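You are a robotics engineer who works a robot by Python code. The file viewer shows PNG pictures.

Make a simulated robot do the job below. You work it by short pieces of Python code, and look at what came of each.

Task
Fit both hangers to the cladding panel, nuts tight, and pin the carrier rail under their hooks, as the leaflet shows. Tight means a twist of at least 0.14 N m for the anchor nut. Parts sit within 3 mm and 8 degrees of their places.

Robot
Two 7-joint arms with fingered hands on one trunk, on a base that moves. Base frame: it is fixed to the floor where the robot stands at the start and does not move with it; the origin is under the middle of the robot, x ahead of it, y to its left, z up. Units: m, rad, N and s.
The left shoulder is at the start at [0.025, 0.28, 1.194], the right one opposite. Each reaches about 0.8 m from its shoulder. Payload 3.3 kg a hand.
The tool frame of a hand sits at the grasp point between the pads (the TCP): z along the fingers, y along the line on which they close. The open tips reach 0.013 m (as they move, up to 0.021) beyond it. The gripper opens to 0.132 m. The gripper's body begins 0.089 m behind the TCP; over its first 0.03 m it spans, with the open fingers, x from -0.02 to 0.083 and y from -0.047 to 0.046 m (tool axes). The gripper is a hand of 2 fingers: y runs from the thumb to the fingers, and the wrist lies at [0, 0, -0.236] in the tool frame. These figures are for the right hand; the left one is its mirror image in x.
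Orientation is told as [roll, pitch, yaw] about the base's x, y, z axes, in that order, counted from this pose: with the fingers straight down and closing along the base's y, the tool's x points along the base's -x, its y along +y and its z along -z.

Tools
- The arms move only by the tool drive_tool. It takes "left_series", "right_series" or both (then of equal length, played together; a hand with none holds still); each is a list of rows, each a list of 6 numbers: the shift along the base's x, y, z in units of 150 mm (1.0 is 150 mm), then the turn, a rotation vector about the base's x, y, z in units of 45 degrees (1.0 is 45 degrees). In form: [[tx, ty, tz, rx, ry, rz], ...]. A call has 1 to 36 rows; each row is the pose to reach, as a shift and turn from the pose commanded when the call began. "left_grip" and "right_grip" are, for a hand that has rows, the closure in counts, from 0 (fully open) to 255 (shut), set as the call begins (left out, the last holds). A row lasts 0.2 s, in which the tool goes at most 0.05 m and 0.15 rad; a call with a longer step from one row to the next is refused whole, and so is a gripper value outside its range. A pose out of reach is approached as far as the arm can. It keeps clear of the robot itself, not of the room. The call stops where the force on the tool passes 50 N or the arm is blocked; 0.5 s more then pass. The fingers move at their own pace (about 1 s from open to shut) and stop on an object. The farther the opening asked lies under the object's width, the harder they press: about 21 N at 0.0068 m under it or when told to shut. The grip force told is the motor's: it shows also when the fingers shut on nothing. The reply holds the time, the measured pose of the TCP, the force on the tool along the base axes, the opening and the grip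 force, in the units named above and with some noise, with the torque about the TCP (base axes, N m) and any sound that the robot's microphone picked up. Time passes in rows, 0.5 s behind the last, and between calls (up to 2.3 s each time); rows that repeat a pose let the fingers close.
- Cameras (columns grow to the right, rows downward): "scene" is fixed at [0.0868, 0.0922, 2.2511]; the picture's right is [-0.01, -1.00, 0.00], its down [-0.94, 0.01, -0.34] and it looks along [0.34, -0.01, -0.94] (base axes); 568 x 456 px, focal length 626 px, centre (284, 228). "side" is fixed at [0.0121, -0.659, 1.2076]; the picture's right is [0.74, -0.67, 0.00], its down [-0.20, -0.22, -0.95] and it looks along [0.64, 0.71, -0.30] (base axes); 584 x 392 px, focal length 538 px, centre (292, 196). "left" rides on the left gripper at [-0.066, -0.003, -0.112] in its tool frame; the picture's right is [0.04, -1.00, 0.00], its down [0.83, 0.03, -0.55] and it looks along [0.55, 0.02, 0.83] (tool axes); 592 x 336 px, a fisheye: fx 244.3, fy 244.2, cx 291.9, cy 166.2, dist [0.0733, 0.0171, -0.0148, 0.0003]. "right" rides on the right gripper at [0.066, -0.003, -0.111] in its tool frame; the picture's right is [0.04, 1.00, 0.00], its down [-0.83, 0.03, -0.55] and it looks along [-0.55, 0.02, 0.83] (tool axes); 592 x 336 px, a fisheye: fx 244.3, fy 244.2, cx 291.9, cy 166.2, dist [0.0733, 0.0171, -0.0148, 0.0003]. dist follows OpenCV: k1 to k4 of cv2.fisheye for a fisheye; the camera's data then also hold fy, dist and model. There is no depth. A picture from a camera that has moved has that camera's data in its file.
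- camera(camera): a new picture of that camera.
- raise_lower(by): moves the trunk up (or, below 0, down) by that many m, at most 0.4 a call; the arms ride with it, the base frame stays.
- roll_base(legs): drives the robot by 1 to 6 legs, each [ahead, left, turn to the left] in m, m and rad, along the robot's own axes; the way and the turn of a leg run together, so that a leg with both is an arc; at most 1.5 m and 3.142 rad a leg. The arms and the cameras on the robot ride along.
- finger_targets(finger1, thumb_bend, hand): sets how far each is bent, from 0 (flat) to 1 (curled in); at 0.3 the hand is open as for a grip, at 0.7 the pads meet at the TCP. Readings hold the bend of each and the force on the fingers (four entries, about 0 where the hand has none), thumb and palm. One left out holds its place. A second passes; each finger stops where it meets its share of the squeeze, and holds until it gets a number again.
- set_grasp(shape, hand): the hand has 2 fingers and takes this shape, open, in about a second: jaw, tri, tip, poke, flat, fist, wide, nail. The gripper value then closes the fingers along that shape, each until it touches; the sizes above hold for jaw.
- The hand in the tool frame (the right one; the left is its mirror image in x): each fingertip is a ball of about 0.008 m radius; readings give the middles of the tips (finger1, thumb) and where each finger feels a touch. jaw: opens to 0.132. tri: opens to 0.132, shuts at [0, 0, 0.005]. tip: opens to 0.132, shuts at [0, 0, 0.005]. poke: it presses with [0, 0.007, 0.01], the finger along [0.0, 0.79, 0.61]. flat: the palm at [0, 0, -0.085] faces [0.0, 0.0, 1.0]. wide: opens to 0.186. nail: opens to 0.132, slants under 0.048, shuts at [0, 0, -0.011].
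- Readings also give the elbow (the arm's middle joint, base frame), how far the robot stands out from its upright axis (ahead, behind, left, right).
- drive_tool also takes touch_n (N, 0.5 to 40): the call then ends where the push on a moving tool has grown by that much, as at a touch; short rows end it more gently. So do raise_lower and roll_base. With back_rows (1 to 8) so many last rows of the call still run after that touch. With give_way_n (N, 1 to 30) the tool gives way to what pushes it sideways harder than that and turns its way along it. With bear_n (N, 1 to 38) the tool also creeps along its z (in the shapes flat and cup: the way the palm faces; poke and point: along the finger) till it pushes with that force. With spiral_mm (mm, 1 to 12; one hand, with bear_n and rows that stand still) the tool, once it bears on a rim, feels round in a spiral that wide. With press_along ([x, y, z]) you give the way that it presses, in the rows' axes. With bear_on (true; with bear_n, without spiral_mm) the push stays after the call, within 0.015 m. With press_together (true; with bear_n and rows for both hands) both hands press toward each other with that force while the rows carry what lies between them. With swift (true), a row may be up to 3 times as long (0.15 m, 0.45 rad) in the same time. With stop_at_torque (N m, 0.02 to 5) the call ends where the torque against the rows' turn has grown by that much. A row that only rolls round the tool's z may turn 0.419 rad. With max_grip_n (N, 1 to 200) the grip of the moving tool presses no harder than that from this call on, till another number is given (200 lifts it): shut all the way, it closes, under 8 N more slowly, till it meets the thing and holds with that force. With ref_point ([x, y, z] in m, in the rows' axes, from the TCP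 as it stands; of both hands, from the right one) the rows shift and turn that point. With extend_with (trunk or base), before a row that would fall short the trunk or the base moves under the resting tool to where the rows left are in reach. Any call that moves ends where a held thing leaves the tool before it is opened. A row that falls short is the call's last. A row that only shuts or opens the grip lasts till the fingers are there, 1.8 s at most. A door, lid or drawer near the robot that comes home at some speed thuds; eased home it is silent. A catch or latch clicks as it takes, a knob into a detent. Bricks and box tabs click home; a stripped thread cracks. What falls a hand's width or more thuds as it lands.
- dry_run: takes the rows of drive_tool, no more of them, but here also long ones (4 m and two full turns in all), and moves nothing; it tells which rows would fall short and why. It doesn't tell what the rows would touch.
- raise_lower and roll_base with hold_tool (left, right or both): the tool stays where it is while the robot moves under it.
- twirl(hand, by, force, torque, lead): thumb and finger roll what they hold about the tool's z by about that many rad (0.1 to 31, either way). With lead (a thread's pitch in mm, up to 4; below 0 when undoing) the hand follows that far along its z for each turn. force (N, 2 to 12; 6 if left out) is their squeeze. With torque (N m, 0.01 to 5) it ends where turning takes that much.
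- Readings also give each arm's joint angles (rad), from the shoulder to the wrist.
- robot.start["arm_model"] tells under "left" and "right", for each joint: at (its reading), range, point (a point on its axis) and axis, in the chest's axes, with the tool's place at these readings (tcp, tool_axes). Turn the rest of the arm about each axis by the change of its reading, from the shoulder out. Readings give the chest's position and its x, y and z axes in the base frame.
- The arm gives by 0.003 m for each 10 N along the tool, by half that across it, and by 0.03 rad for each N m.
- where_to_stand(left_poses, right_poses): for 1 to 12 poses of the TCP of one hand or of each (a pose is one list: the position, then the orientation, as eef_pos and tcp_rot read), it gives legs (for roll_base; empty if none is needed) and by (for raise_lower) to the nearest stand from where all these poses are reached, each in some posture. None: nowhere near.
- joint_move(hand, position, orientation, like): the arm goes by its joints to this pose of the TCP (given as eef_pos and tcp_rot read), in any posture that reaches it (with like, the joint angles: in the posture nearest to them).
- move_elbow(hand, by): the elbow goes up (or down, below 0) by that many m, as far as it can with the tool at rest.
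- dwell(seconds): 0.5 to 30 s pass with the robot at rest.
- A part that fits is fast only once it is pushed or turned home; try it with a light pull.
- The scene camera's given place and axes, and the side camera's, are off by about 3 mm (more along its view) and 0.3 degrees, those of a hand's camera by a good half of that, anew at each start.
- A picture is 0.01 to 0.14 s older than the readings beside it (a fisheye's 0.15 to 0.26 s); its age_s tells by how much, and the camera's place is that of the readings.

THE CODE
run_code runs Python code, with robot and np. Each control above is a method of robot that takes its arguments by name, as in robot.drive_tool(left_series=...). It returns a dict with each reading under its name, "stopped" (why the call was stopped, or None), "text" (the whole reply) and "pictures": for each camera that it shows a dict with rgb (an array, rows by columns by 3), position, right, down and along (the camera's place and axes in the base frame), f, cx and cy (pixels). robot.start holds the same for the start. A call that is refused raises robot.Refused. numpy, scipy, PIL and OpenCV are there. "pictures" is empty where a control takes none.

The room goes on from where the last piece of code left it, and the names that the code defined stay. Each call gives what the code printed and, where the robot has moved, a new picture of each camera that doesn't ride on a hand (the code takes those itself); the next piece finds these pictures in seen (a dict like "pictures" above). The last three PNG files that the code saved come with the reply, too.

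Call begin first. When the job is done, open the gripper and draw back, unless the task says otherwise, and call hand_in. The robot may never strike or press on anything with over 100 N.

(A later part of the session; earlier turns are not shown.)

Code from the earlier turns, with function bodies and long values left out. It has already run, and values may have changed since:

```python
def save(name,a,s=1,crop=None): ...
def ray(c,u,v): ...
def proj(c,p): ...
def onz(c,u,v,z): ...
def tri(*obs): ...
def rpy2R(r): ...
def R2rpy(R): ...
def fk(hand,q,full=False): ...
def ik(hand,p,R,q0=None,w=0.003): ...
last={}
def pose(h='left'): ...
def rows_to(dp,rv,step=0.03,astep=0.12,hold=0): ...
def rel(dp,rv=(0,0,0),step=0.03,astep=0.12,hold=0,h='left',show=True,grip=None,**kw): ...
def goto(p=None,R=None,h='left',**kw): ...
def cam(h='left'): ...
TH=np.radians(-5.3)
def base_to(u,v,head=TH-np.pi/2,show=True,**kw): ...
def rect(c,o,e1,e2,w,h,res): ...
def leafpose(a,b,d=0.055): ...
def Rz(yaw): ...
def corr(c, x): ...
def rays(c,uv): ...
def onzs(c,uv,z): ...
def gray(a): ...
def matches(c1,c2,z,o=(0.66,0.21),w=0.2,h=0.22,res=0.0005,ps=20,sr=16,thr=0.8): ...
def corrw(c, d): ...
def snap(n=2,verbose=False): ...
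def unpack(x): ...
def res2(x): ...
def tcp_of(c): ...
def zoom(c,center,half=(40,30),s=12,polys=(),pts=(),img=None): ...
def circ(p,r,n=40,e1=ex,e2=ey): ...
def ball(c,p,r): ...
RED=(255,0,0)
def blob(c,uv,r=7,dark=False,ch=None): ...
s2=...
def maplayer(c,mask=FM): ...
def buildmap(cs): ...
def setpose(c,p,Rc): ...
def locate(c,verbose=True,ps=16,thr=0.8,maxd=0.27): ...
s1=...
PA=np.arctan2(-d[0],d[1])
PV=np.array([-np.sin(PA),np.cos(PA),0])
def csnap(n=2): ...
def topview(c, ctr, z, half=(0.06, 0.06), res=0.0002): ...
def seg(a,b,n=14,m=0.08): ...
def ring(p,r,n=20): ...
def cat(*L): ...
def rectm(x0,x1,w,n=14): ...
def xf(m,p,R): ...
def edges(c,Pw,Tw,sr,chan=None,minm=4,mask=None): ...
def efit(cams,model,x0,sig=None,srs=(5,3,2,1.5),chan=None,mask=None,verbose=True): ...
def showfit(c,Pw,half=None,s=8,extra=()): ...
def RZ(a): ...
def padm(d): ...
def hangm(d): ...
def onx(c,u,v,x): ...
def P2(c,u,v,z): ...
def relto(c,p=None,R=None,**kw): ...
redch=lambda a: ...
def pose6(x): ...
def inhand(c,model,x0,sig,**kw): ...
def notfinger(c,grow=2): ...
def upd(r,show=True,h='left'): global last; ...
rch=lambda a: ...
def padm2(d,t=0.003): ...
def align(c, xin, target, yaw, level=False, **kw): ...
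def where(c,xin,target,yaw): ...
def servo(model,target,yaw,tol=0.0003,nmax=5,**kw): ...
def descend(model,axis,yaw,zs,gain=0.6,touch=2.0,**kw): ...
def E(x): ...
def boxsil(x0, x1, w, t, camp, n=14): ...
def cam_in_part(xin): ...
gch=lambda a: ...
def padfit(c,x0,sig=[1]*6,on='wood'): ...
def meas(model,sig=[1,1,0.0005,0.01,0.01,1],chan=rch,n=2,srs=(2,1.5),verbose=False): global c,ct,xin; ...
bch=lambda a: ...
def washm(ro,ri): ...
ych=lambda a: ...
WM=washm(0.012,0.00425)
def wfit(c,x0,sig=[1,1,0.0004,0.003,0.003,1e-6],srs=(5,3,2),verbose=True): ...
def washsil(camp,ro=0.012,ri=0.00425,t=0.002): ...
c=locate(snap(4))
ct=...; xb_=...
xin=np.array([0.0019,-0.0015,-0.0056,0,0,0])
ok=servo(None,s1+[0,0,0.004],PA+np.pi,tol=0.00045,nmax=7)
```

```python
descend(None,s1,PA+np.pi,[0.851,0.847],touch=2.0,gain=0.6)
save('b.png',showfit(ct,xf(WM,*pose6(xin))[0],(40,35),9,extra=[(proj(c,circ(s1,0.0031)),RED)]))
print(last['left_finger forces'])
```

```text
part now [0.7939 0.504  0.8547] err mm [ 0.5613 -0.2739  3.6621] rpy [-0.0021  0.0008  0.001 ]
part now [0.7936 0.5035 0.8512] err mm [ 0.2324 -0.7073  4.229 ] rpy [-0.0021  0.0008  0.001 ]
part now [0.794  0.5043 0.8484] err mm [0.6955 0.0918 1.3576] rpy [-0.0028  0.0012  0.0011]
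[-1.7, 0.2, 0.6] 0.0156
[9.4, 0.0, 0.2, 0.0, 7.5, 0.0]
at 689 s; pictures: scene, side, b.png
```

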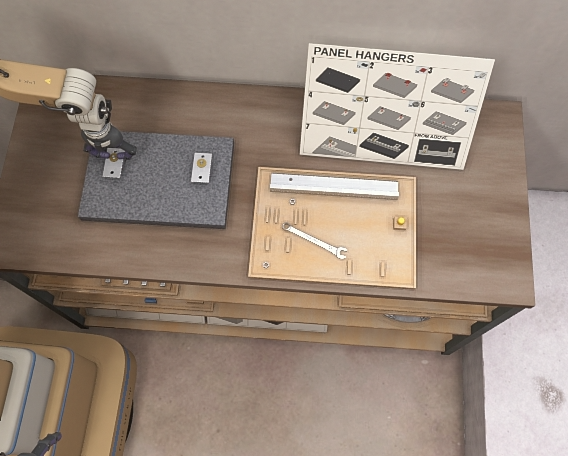

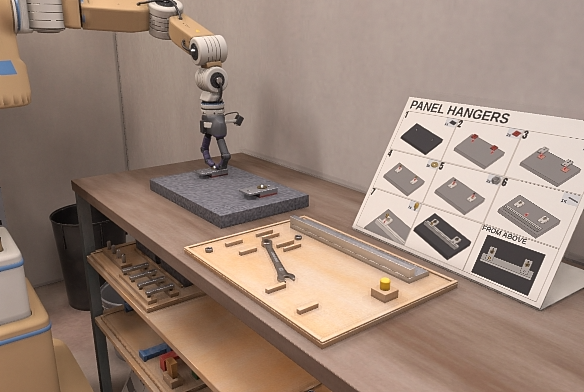

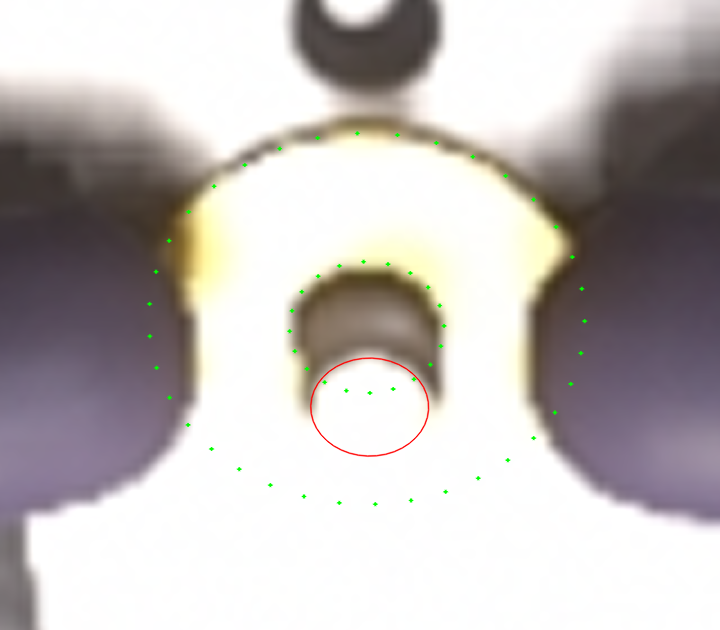

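```python
r=rel([0,0,0],grip=200,hold=4)
r=rel([0,0,0.03],step=0.006)
c=locate(snap(3))
save('a.png',zoom(c,proj(c,s1-[0,0,0.006]),(40,35),8))
goto([0.72,0.49,0.885],step=0.015)
base_to(0.15,0.56)
r=rel([0,0,0],grip=212,hold=3,show=False)
goto([0.519,0.127,0.84],Rz(TH))
c=csnap(3);save('b.png',zoom(c,(290,140),(100,60),6));print(last['left_joint angles'],last['left_fingertips'])
save('c.png',topview(c,(0.519,0.127),0.8163,(0.02,0.02),0.00006))
```

```text
t 690.5 p [0.7965, 0.5042, 0.8431] rot [0.002, 0.0, -0.078] F [-0.2, 0.2, 0.0] T [-0.02, 0.04, 0.01] w 0.0301 g 0.1
t 691.8 p [0.795, 0.5052, 0.8727] rot [0.002, 0.0, -0.078] F [0.3, -0.1, 0.5] T [0.03, 0.01, -0.02] w 0.03 g 0.1
loc n 762 med 0.042 tcp [0.7956 0.5056 0.8724] [ 0.002  -0.0006 -0.0785] read-loc [-0.5529 -0.73    0.0305]
t 694.5 p [0.719, 0.4892, 0.8842] rot [0.001, -0.001, -0.077] F [-0.3, 0.8, 0.2] T [0.01, -0.01, 0.0] w 0.03 g 0.0
t 697.8 p [0.6832, 0.1633, 0.8857] rot [0.004, 0.0, -0.083] F [0.4, 0.2, 0.5] T [0.04, -0.02, -0.02] w 0.03 g 0.1
base u,v,head 0.15005529664520253 0.559552953659187 -1.69
t 700.9 p [0.5175, 0.1276, 0.8386] rot [0.004, -0.001, -0.089] F [0.1, -0.3, -0.7] T [0.01, -0.03, -0.01] w 0.0223 g 0.1
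[1.436, 0.866, -1.756, 1.656, -1.283, -0.122, -0.763] [[0.0005, 0.0191, -0.0115], [0.0004, -0.0195, -0.0122]]
at 702 s; pictures: scene, side, a.png, b.png, c.png
```

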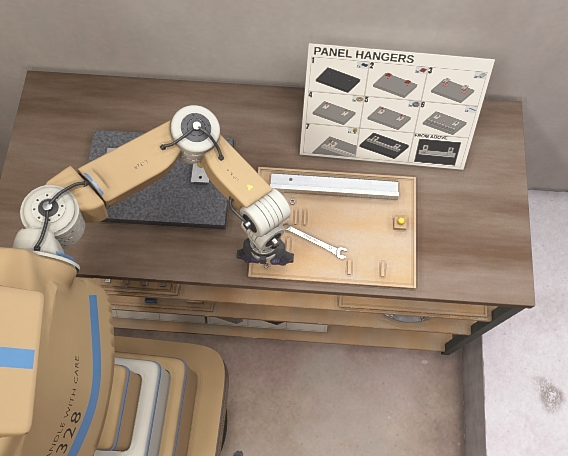

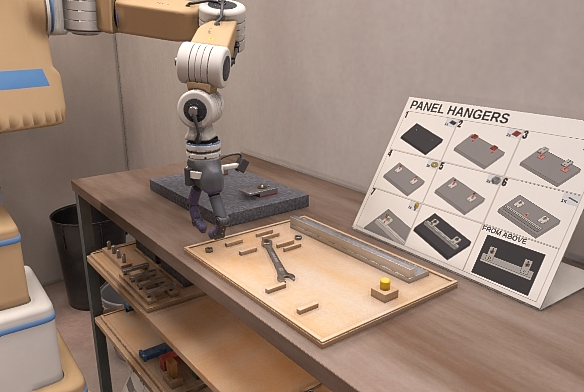

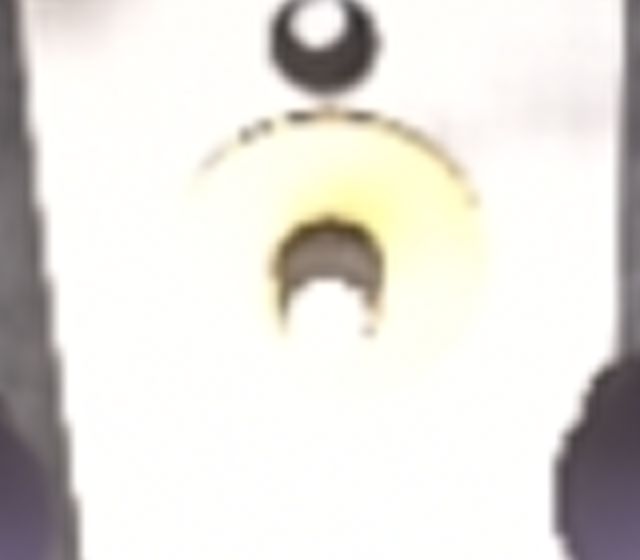

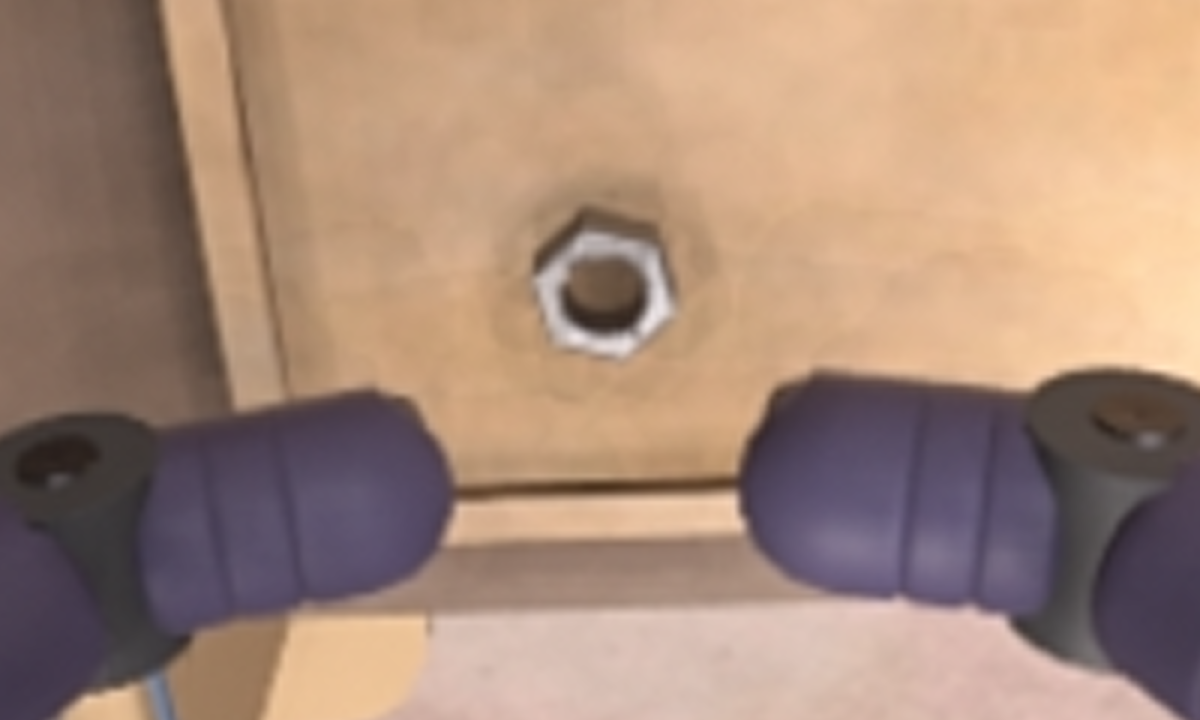

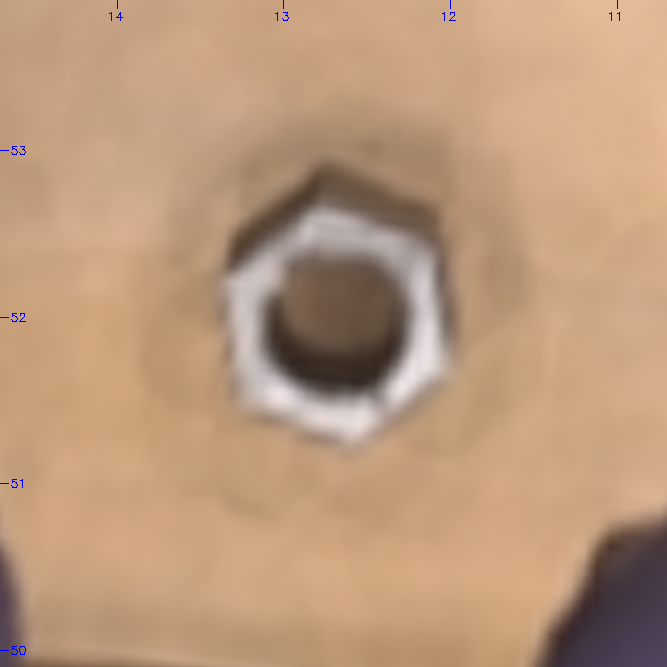

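```python
def nutm(af=0.013,ri=0.0042):
    R_=af/np.sqrt(3);v=[(R_*np.cos(a),R_*np.sin(a),0) for a in np.arange(7)*np.pi/3]
    return cat(*[seg(v[i],v[i+1],5,0.2) for i in range(6)],ring((0,0,0),ri,20))
lum=lambda a:a.mean(-1)
xn=efit([c],lambda x:xf(nutm(x[4],x[5]),x[:3],RZ(x[3])),[0.5195,0.1267,0.8163,0.12,0.013,0.0042],sig=[1,1,1e-5,1,1,1],chan=bch,srs=(2,1.5,1.2))
NM=nutm()
relto(c,xn[:3]+[0,0,0.001],Rz(xn[3]),step=0.006)
def nfit(c,x0,sig=[1,1,0.0006,0.003,0.003,0.2],srs=(4,3,2,1.5),chan=bch,verbose=True):
    return inhand(c,NM,x0,sig,chan=chan,mask=notfinger(c),srs=srs,verbose=verbose)
c=csnap(3);xin,ct=nfit(c,[0,0,0.001,0,0,0],sig=[1,1,0.001,0.003,0.003,0.2],srs=(6,4,3,2,1.5))
save('b.png',showfit(ct,xf(NM,*pose6(xin))[0],(60,35),9));print(tcp_of(c)[0])
```

```text
fit n 50 / 50 med px 0.11 inl 1.0 [0.5196 0.1268 0.8163 0.1539 0.0125 0.0045]
t 703.2 p [0.5189, 0.1252, 0.8149] rot [-0.005, 0.002, 0.151] F [0.1, 0.1, -0.1] T [0.0, -0.02, 0.03] w 0.0223 g 0.0
fit n 50 / 50 med px 0.21 inl 0.68 [ 0.0016  0.001   0.0051 -0.0004  0.0002  0.0055]
[0.5196 0.1243 0.8159]
at 705 s; pictures: scene, side, b.png
```

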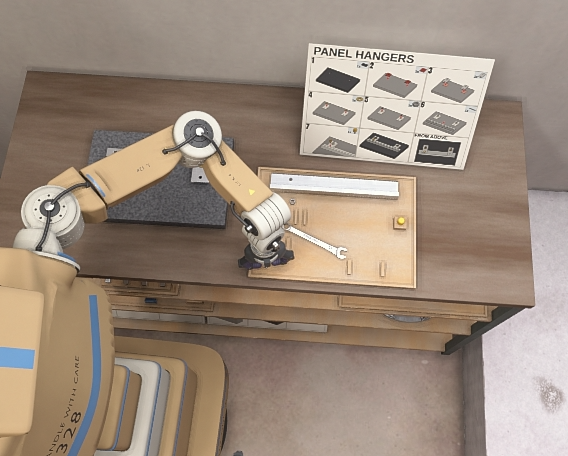

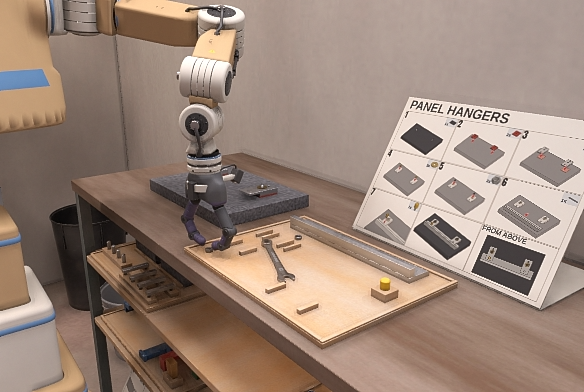

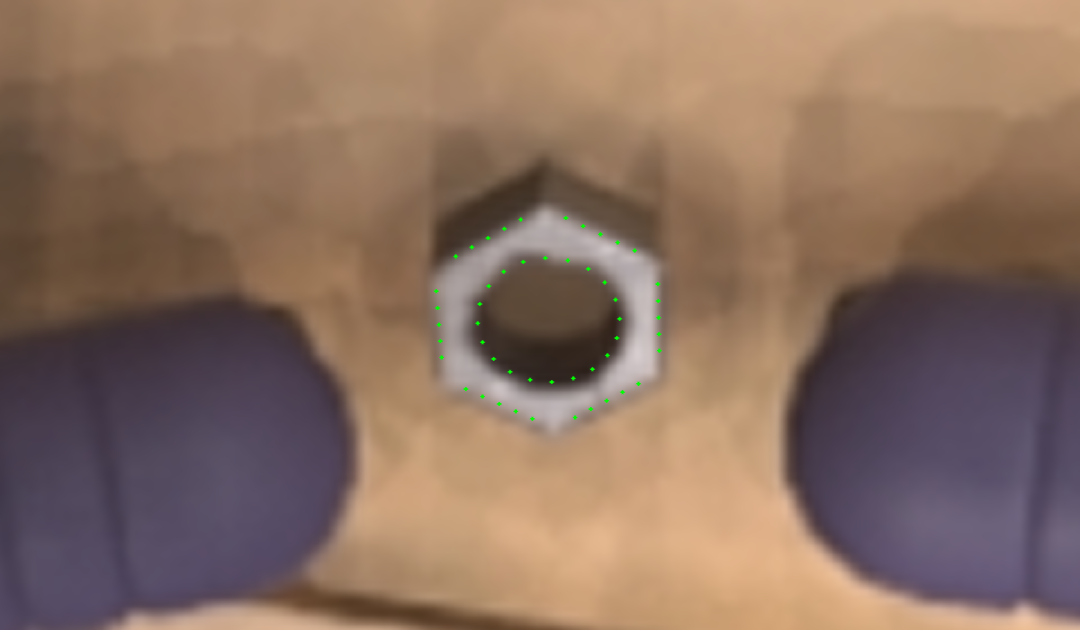

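```python
NM=nutm(0.0126,0.00445)
FIX=[1,1,1e-5,1e-5,1e-5,0.3]
p0,Rc=tcp_of(c)
xin,ct=nfit(c,[-0.001,0.001,p0[2]-0.8163,0,0,0],sig=FIX)
rel(Rc@[xin[0]*0.8,(xin[1]+0.0006)*0.8,0.003],show=False)
for k in range(3):
    r=rel([0,0,-0.012],step=0.0012,touch_n=2.5)
    c=csnap();xin,ct=nfit(c,[0,0,-0.0095,0,0,0],sig=FIX,srs=(5,4,3,2,1.5))
    if abs(xin[0])<0.0007 and abs(xin[1]+0.0006)<0.0012: break
    rel(Rc@[xin[0]*0.8,(xin[1]+0.0006)*0.8,-0.003],show=False)
r=rel([0,0,0],hold=6,bear_n=3)
c=csnap();xin,ct=nfit(c,xin,sig=FIX);save('a.png',showfit(ct,xf(NM,*pose6(xin))[0],(60,35),8))
r=rel([0,0,0],hold=8,grip=255,max_grip_n=5,bear_n=3);print(r['left_fingertips'],r['left_finger forces'])
c=csnap();save('b.png',zoom(c,(290,155),(50,30),10))
STRICT=False
r=rel([0,0,0.005],step=0.002);print(r['left_fingertips'],r['left_finger forces'])
STRICT=True
c=csnap();save('c.png',zoom(c,(290,155),(50,30),10))
```

```text
fit n 50 / 50 med px 0.19 inl 0.94 [-0.0014  0.0008 -0.0004 -0.     -0.     -0.0405]
t 707.5 p [0.5189, 0.1272, 0.8059] rot [-0.005, 0.002, 0.149] F [0.0, -0.4, 0.7] T [0.03, 0.02, -0.01] w 0.0224 g 0.0
    ["stopped in row 9 (left hand): the force on the tool changed by as much as was asked; the commanded pose now lies on the row's line, as far along as the tool got"]
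fit n 50 / 50 med px 0.21 inl 0.94 [ 0.0005 -0.0006 -0.0095 -0.     -0.     -0.026 ]
t 710.3 p [0.5189, 0.1275, 0.806] rot [-0.005, 0.002, 0.149] F [-1.5, -0.4, 3.6] T [0.01, 0.0, 0.0] w 0.0212 g 0.0
fit n 50 / 50 med px 0.22 inl 0.92 [ 0.0007 -0.0008 -0.0095 -0.     -0.     -0.027 ]
t 713.3 p [0.5197, 0.128, 0.8051] rot [-0.005, 0.002, 0.149] F [0.6, 0.0, 2.4] T [0.0, 0.0, -0.01] w 0.01 g 5.6
[[-0.0002, 0.0105, -0.0117], [-0.0002, -0.0141, -0.0117]] [4.9, 0.0, 0.0, 0.0, 3.7, 0.0]
t 715.4 p [0.5206, 0.127, 0.8098] rot [-0.005, 0.002, 0.149] F [0.5, 0.2, 0.1] T [0.0, -0.05, 0.02] w 0.0084 g 4.7
[[0.0006, 0.0104, -0.0111], [-0.0002, -0.0141, -0.0117]] [3.3, 0.0, 0.0, 0.0, 3.8, 0.0]
at 716 s; pictures: scene, side, a.png, b.png, c.png
```

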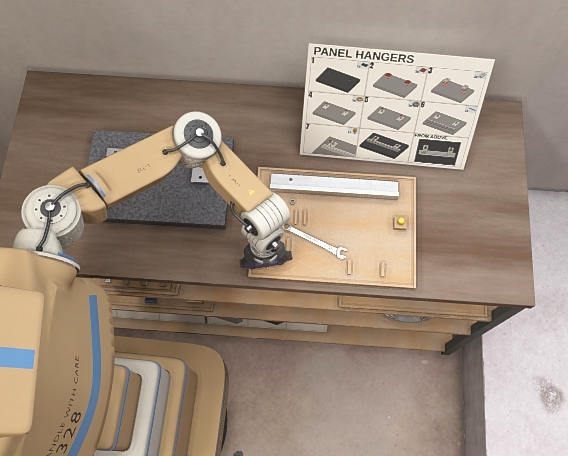

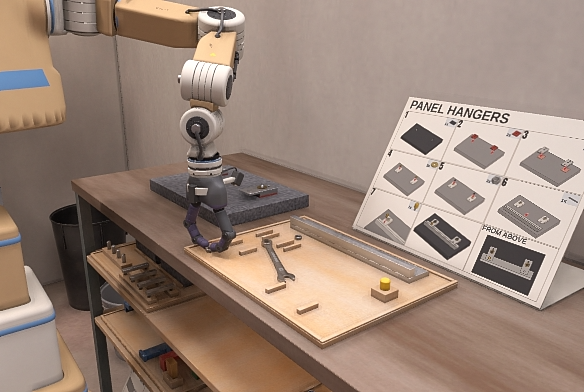

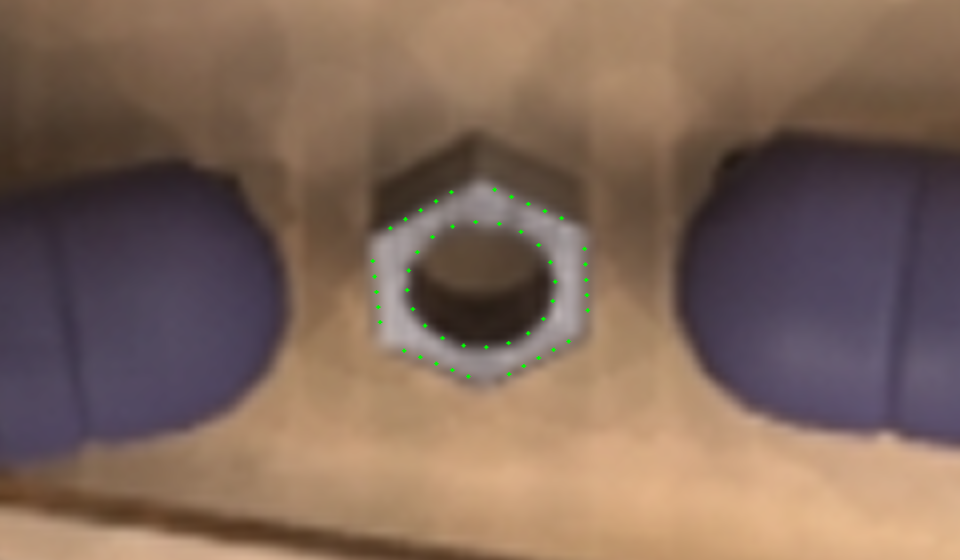

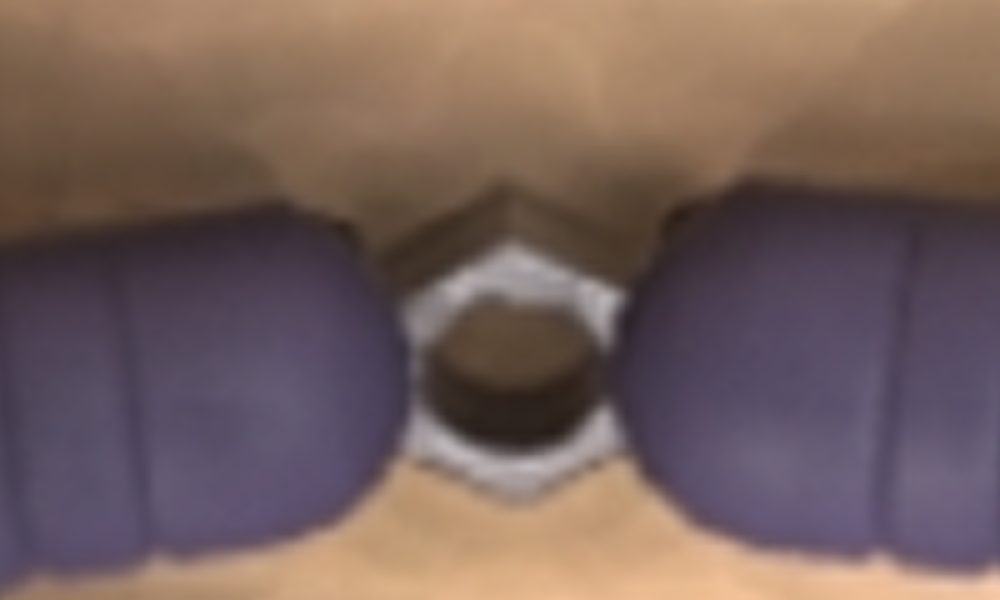

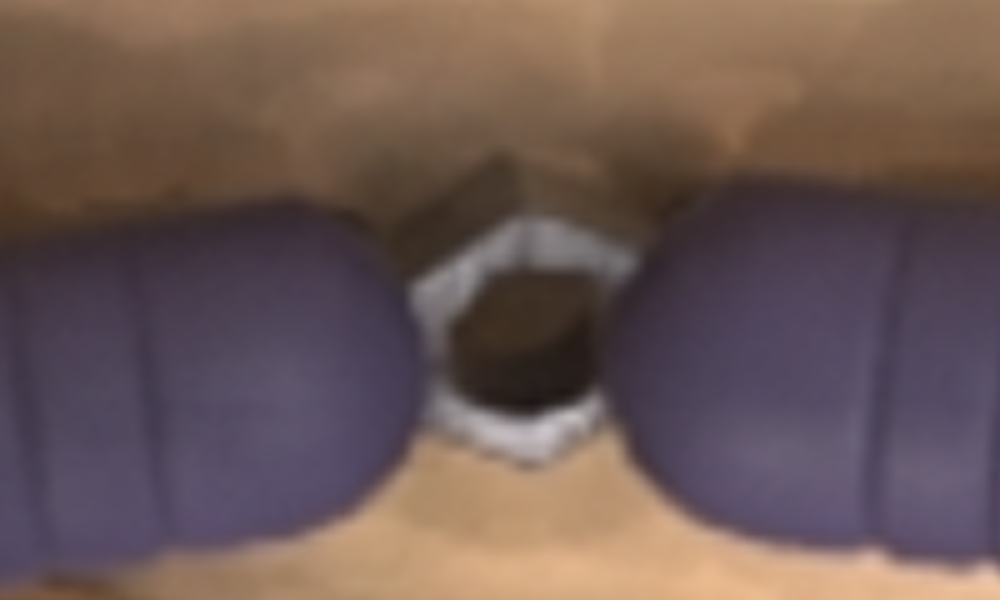

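```python
r=rel([0,0,0.0125],step=0.0025);print(r['left_finger forces'])
r=goto([0.566,0.0745,0.8222],Rz(TH),step=0.005);print(r['left_finger forces'])
c=csnap(1);save('a.png',zoom(c,(290,145),(60,45),8));print(tcp_of(c)[0])
```

```text
t 717.6 p [0.5208, 0.1262, 0.8207] rot [-0.005, 0.004, 0.149] F [0.2, 0.2, -0.3] T [-0.01, 0.0, 0.03] w 0.0075 g 4.5
[3.6, 0.0, 0.0, 0.0, 4.0, 0.1]
t 720.9 p [0.5658, 0.0743, 0.8227] rot [0.003, -0.007, -0.09] F [0.1, 0.1, 0.3] T [-0.04, 0.0, 0.0] w 0.0075 g 4.6
[3.7, 0.0, 0.0, 0.1, 4.2, 0.1]
[0.5652 0.0754 0.8225]
at 722 s; pictures: scene, side, a.png
```

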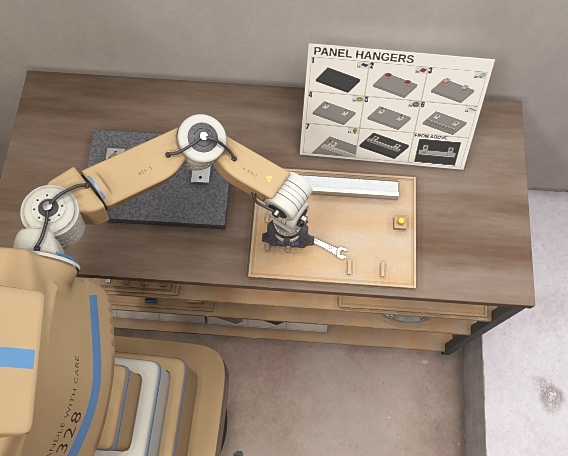

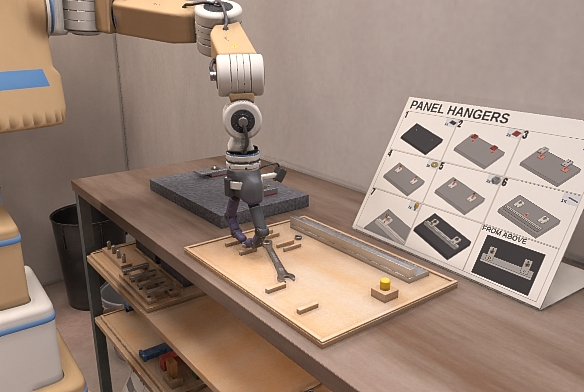

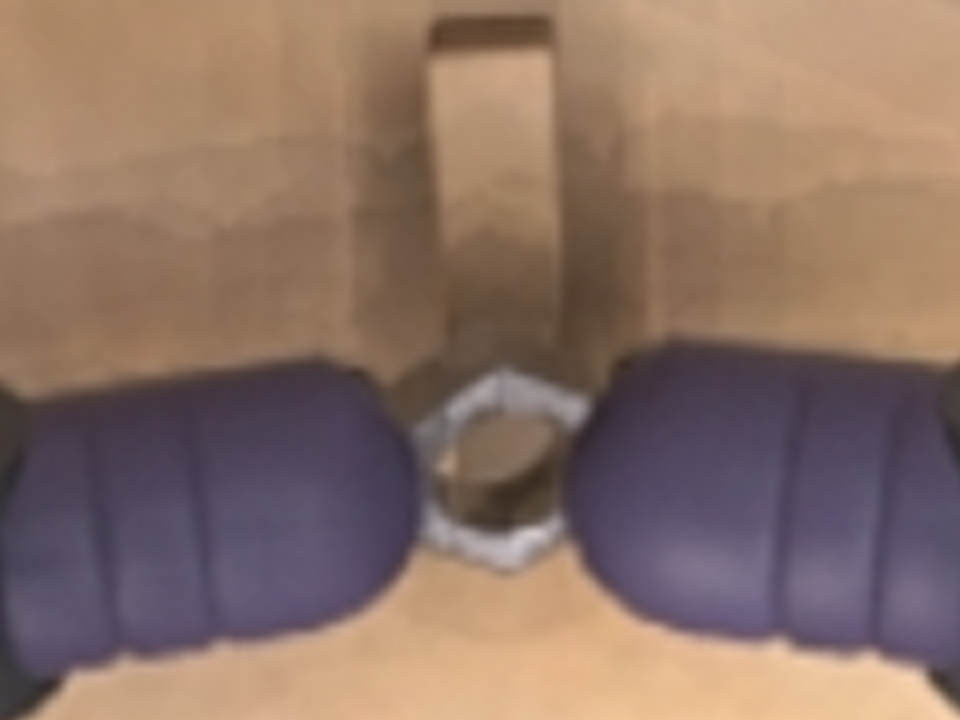

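```python
p0,Rc=tcp_of(c)
STRICT=False
r=rel(Rc@[0,-0.0009,0]+[0,0,-0.002],step=0.002)
r=rel([0,0,-0.006],step=0.0007,touch_n=1.5)
c=csnap(1);save('a.png',zoom(c,(290,145),(60,45),6))
STRICT=True
r=rel([0,0,0],grip=215,hold=4)
c=csnap();print(tcp_of(c)[0]);save('b.png',zoom(c,(290,145),(60,45),8))
```

```text
t 723.0 p [0.5653, 0.0743, 0.8203] rot [0.003, -0.007, -0.088] F [-0.1, 0.2, 0.7] T [-0.03, 0.01, -0.02] w 0.0075 g 4.9
t 724.8 p [0.5645, 0.0739, 0.8179] rot [0.001, -0.007, -0.088] F [-1.1, -0.9, -0.8] T [0.02, 0.02, -0.04] w 0.0075 g 4.9
    ["stopped in row 6 (left hand): the force on the tool changed by as much as was asked; the commanded pose now lies on the row's line, as far along as the tool got"]
t 728.0 p [0.5649, 0.0762, 0.8171] rot [0.003, -0.007, -0.088] F [-0.4, -0.2, -0.4] T [0.0, -0.01, 0.02] w 0.0203 g 0.0
[0.5642 0.0746 0.8178]
at 729 s; pictures: scene, side, a.png, b.png
```

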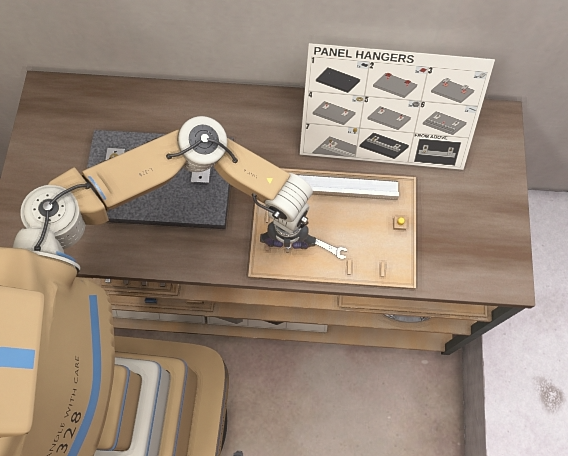

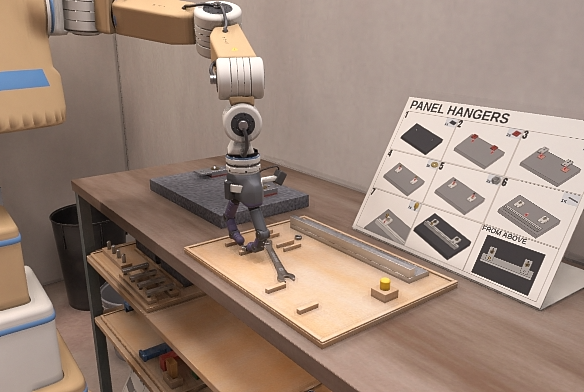

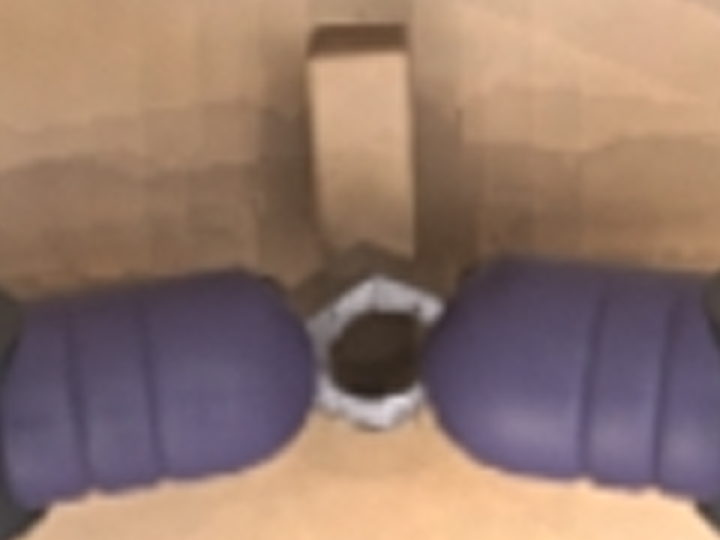

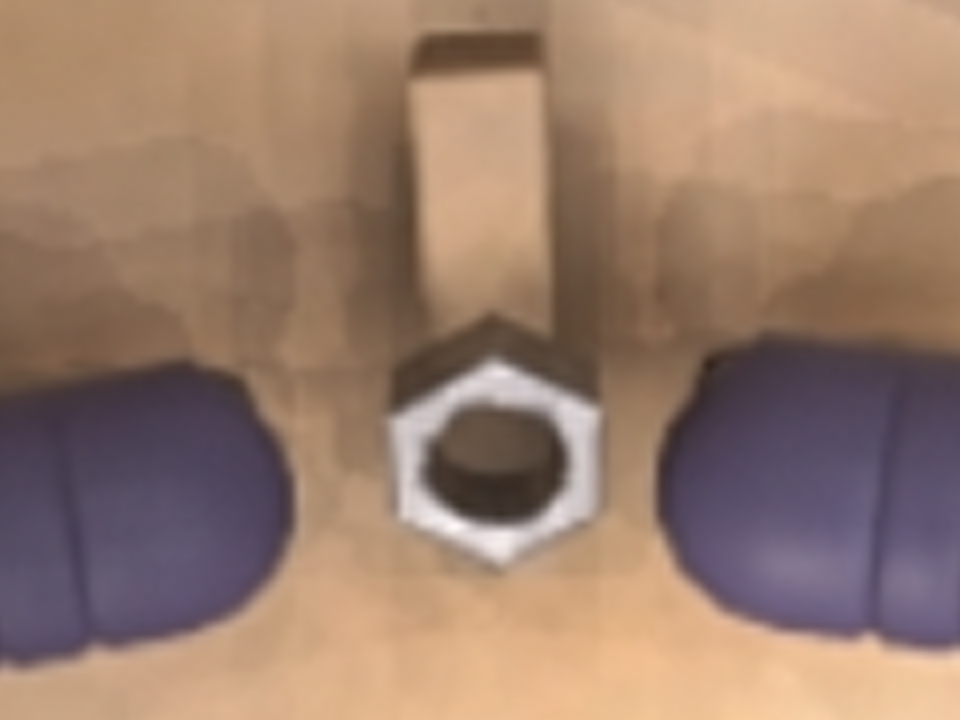

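```python
NM=nutm(0.0128,0.0044)
p0,Rc=tcp_of(c)
xin,ct=nfit(c,[0.001,-0.002,-0.0064,0,0,0],sig=FIX)
r=rel(Rc@[xin[0]*0.8,(xin[1]+0.0015)*0.7,0.0068],step=0.0015,touch_n=2)
for k in range(3):
    c=csnap(3);p0,Rc=tcp_of(c);zz=(p0[2]+pose()[0][2])/2-0.8242
    xin,ct=nfit(c,[0.0,-0.0015,zz,0,0,0],sig=FIX,srs=(5,4,3,2,1.5))
    if abs(xin[0])<0.0008: break
    rel(Rc@[xin[0]*0.7,0,0],show=False)
save('a.png',showfit(ct,xf(NM,*pose6(xin))[0],(50,30),10))
r=rel([0,0,0],hold=8,grip=255,max_grip_n=5);print(r['left_fingertips'],r['left_finger forces'])
c=csnap();save('b.png',zoom(c,(290,160),(50,30),10))
STRICT=False
r=rel([0,0,0.006],step=0.002);print(r['left_fingertips'],r['left_finger forces'])
for k in range(3):
    for s_ in (1,-1):
        if r['stopped']: break
        r=rel(Rc@[0.008*s_,0,0],[0,0,0.12*s_],step=0.008,show=False)
        print(r['clock'],r['left_width'],r['left_finger forces'])
STRICT=True
c=csnap();save('c.png',zoom(c,(290,160),(50,30),10))
```

```text
fit n 50 / 50 med px 0.29 inl 0.9 [ 0.0011 -0.0017 -0.0064 -0.     -0.     -0.0072]
t 730.4 p [0.5639, 0.0742, 0.8109] rot [0.003, -0.007, -0.088] F [0.3, 0.1, -0.1] T [0.02, 0.02, -0.01] w 0.0203 g 0.1
fit n 50 / 50 med px 0.22 inl 0.84 [-0.001  -0.0014 -0.0131 -0.     -0.      0.043 ]
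fit n 50 / 50 med px 0.26 inl 0.9 [-0.0011 -0.0014 -0.0131 -0.     -0.     -0.076 ]
fit n 50 / 50 med px 0.25 inl 0.9 [ 0.0008 -0.0011 -0.0129 -0.     -0.      0.0905]
t 736.7 p [0.5652, 0.0739, 0.811] rot [0.003, -0.007, -0.088] F [0.0, -0.2, 0.0] T [0.0, -0.03, 0.0] w 0.0099 g 5.3
[[0.0004, 0.0124, -0.011], [-0.0002, -0.0124, -0.0127]] [3.9, 0.1, 0.0, 0.1, 3.9, 0.1]
t 738.6 p [0.5648, 0.0736, 0.8171] rot [0.003, -0.007, -0.088] F [-0.2, 0.0, 0.1] T [0.03, -0.01, -0.03] w 0.0099 g 5.1
[[0.0004, 0.0124, -0.011], [-0.0002, -0.0124, -0.0127]] [3.9, 0.0, 0.0, 0.1, 3.9, 0.1]
739.5 0.0099 [3.9, 0.0, 0.0, 0.0, 3.9, 0.0]
740.2 0.0099 [3.9, 0.0, 0.0, 0.0, 4.0, 0.1]
741.1 0.0099 [4.0, 0.0, 0.1, 0.0, 3.9, 0.1]
741.8 0.0099 [4.0, 0.0, 0.0, 0.0, 3.9, 0.0]
742.7 0.01 [3.5, 0.0, 0.0, 0.0, 3.5, 0.0]
743.4 0.0099 [4.4, 0.0, 0.0, 0.1, 4.4, 0.1]
at 744 s; pictures: scene, side, a.png, b.png, c.png
```

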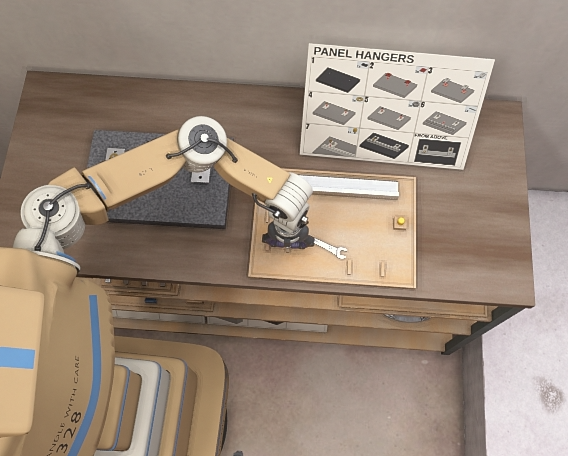

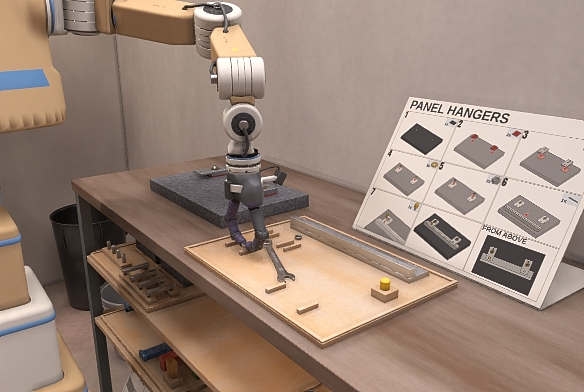

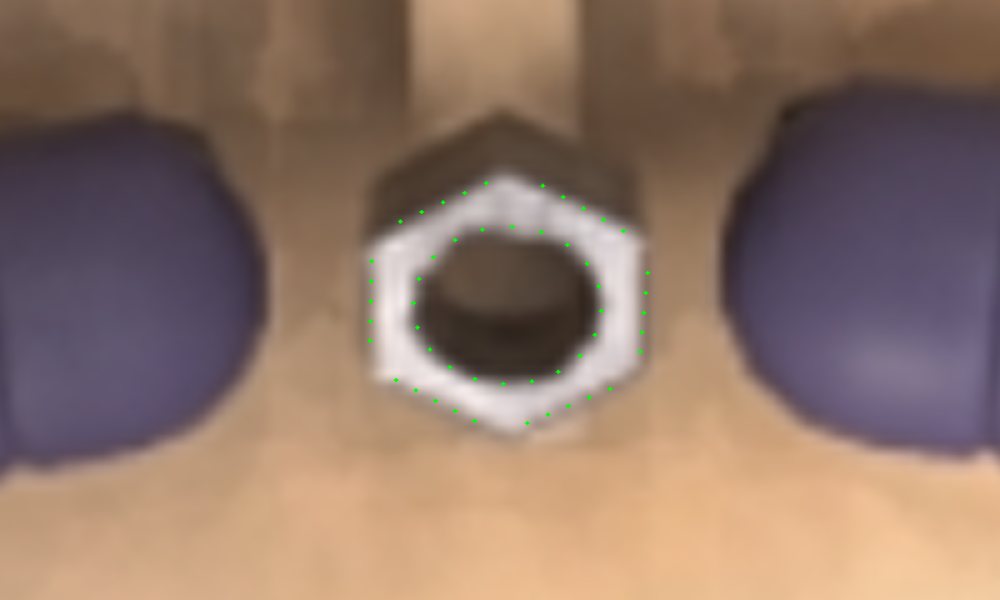

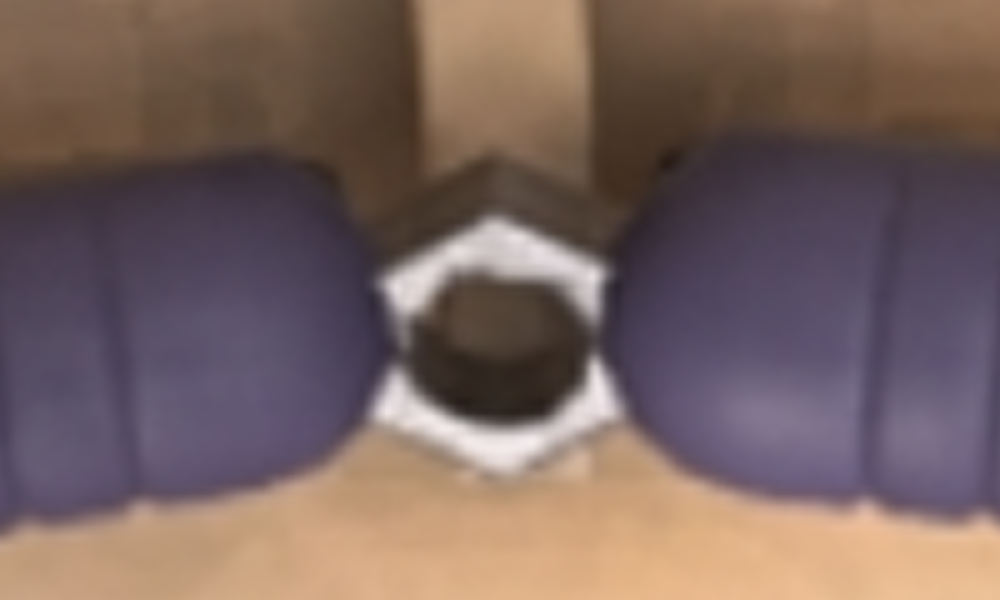

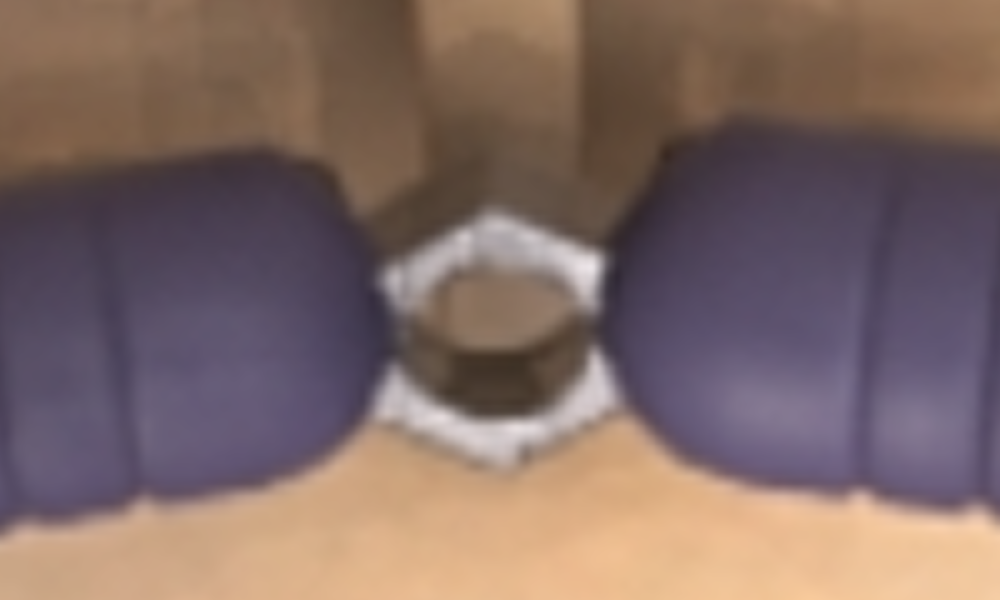

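```python
goto([0.58,0.075,0.86],Rz(PA),step=0.008)
goto([0.63,0.09,0.868],Rz(PA+np.pi/2),step=0.008);goto([0.68,0.10,0.868],Rz(PA+np.pi),step=0.008);print(last['left_finger forces'])
base_to(0.155,0.69);print(last['left_finger forces'])
goto(s2+PV*0.045+[0,0,0.008],Rz(PA+np.pi),step=0.008);print(last['left_finger forces'],last['left_joint angles'])
c=locate(snap(4))
xin,ct=nfit(c,[0.0004,-0.0007,-0.0128,0,0,0],sig=FIX,srs=(3,2,1.5),chan=lum)
def nutwire(h=0.0065):
    a=nutm(0.013,0.0044)[0];return np.vstack([a,a-[0,0,h]])
pp,Rp=pose6(xin)
save('b.png',showfit(ct,nutwire()@Rp.T+pp,(30,25),16))
```

```text
t 746.1 p [0.5799, 0.0757, 0.8578] rot [0.0, -0.002, -0.081] F [0.0, -0.6, -1.3] T [-0.01, 0.01, 0.05] w 0.0088 g 5.4
t 749.3 p [0.6313, 0.0875, 0.8692] rot [0.0, 0.0, 1.493] F [0.4, 0.0, 0.1] T [0.02, 0.01, 0.01] w 0.0088 g 4.9
t 752.8 p [0.6784, 0.1022, 0.8677] rot [-0.005, 0.005, 3.06] F [-0.5, 0.1, 0.3] T [-0.01, 0.0, 0.02] w 0.0088 g 4.6
[3.8, 0.0, 0.0, 0.1, 3.8, 0.0]
t 755.0 p [0.7074, 0.2427, 0.8682] rot [-0.006, 0.006, 3.085] F [0.7, 0.6, -1.4] T [-0.02, 0.03, 0.0] w 0.0088 g 5.0
base u,v,head 0.15875099211701696 0.6899135108851419 -1.659
[3.8, 0.1, 0.0, 0.0, 4.0, 0.1]
t 758.4 p [0.778, 0.33, 0.8635] rot [-0.002, 0.003, 3.059] F [0.2, -0.9, 0.2] T [0.03, 0.04, 0.01] w 0.0087 g 4.9
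[4.1, 0.0, 0.0, 0.1, 4.1, 0.1] [1.731, 1.417, -1.979, 1.492, -1.302, 0.037, 1.651]
loc n 497 med 0.038 tcp [0.7781 0.3294 0.8635] [0.0012 0.0032 3.0594] read-loc [-0.4224  0.3732  0.0089]
fit n 29 / 50 med px 0.19 inl 0.9 [ 0.0006 -0.001  -0.0128  0.     -0.      0.0838]
at 759 s; pictures: scene, side, b.png
```

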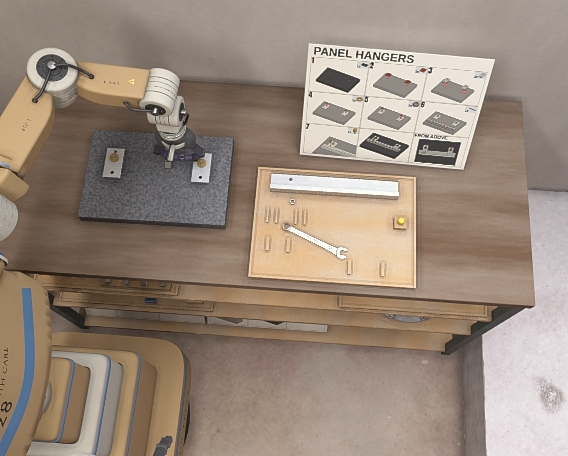

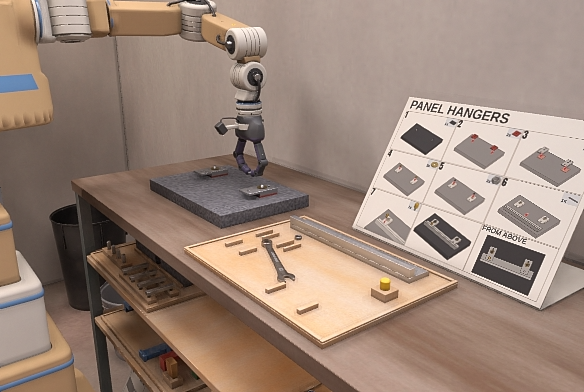

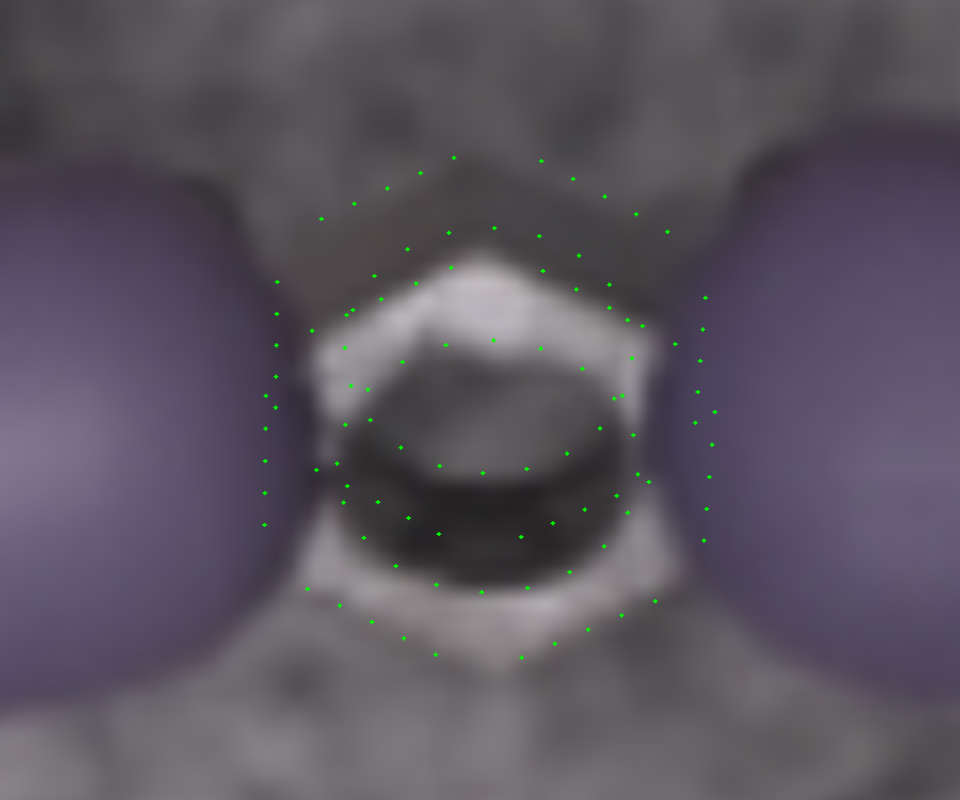

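```python
xin=np.array([0.0007,-0.001,-0.0128,0,0,0]);NY=R2rpy(c['loc'][1])[2]+np.pi
servo(None,s2+[0,0,0.012],NY,tol=0.001,nmax=2)
ok=servo(None,s2+[0,0,0.0085],NY,tol=0.00045,nmax=8)
pp,Rp=pose6(xin)
save('a.png',showfit(ct,nutwire()@Rp.T+pp,(30,25),12,extra=[(proj(c,circ(s2,0.0031)),RED)]))
if np.hypot(*where(c,xin,s2,NY)[:2])<0.0006:
    descend(None,s2,NY,[s2[2]+0.0055,s2[2]+0.002],touch=2.0,gain=0.3)
    save('b.png',showfit(ct,nutwire()@Rp.T+pp,(30,25),12,extra=[(proj(c,circ(s2,0.0031)),RED)]))
print(last['left_finger forces'])
```

```text
part now [0.7789 0.3304 0.8763] err mm [ 3.0874 46.2396  8.847 ] rpy [-0.0012 -0.0032 -6.2832]
part now [0.7767 0.2837 0.8683] err mm [ 0.9168 -0.4608  0.8732] rpy [-0.0075 -0.0022 -6.2828]
part now [0.7758 0.2844 0.8663] err mm [ 0.0009  0.2486 -1.097 ] rpy [-0.0075 -0.0021 -6.2828]
part now [0.7758 0.2844 0.8663] err mm [0.0009 0.2486 2.403 ] rpy [-0.0075 -0.0021 -6.2828]
part now [0.7748 0.2841 0.8644] err mm [-0.933  -0.0685  0.4418] rpy [-0.0075 -0.0021 -6.2828]
part now [0.7759 0.2847 0.8644] err mm [0.1632 0.595  0.4813] rpy [-0.0074 -0.0022 -6.2828]
part now [0.776  0.2844 0.8635] err mm [ 0.2354  0.2729 -0.4812] rpy [-0.0074 -0.0021 -6.2827]
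part now [0.776  0.2844 0.8635] err mm [0.2354 0.2729 8.0188] rpy [-0.0074 -0.0021 -6.2827]
part now [0.776  0.2844 0.8635] err mm [0.2354 0.2729 2.5188] rpy [-0.0074 -0.0021 -6.2827]
part now [0.7753 0.2841 0.8603] err mm [-0.5115 -0.091   2.8568] rpy [-0.0075 -0.002  -6.2827]
t 772.9 p [0.7741, 0.2841, 0.8466] rot [0.006, 0.002, 3.06] F [0.9, 0.8, 0.6] T [-0.01, 0.04, 0.05] w 0.0092 g 5.2
    ["stopped in row 2 (left hand): the force on the tool changed by as much as was asked; the commanded pose now lies on the row's line, as far along as the tool got"]
part now [0.7753 0.2839 0.8593] err mm [-0.4603 -0.2535  1.8858] rpy [-0.0075 -0.0021 -6.2828]
[0.5, 2.0, 0.6] 0.0092
[4.1, 0.1, 0.0, 0.0, 5.5, 0.0]
at 774 s; pictures: scene, side, a.png, b.png
```

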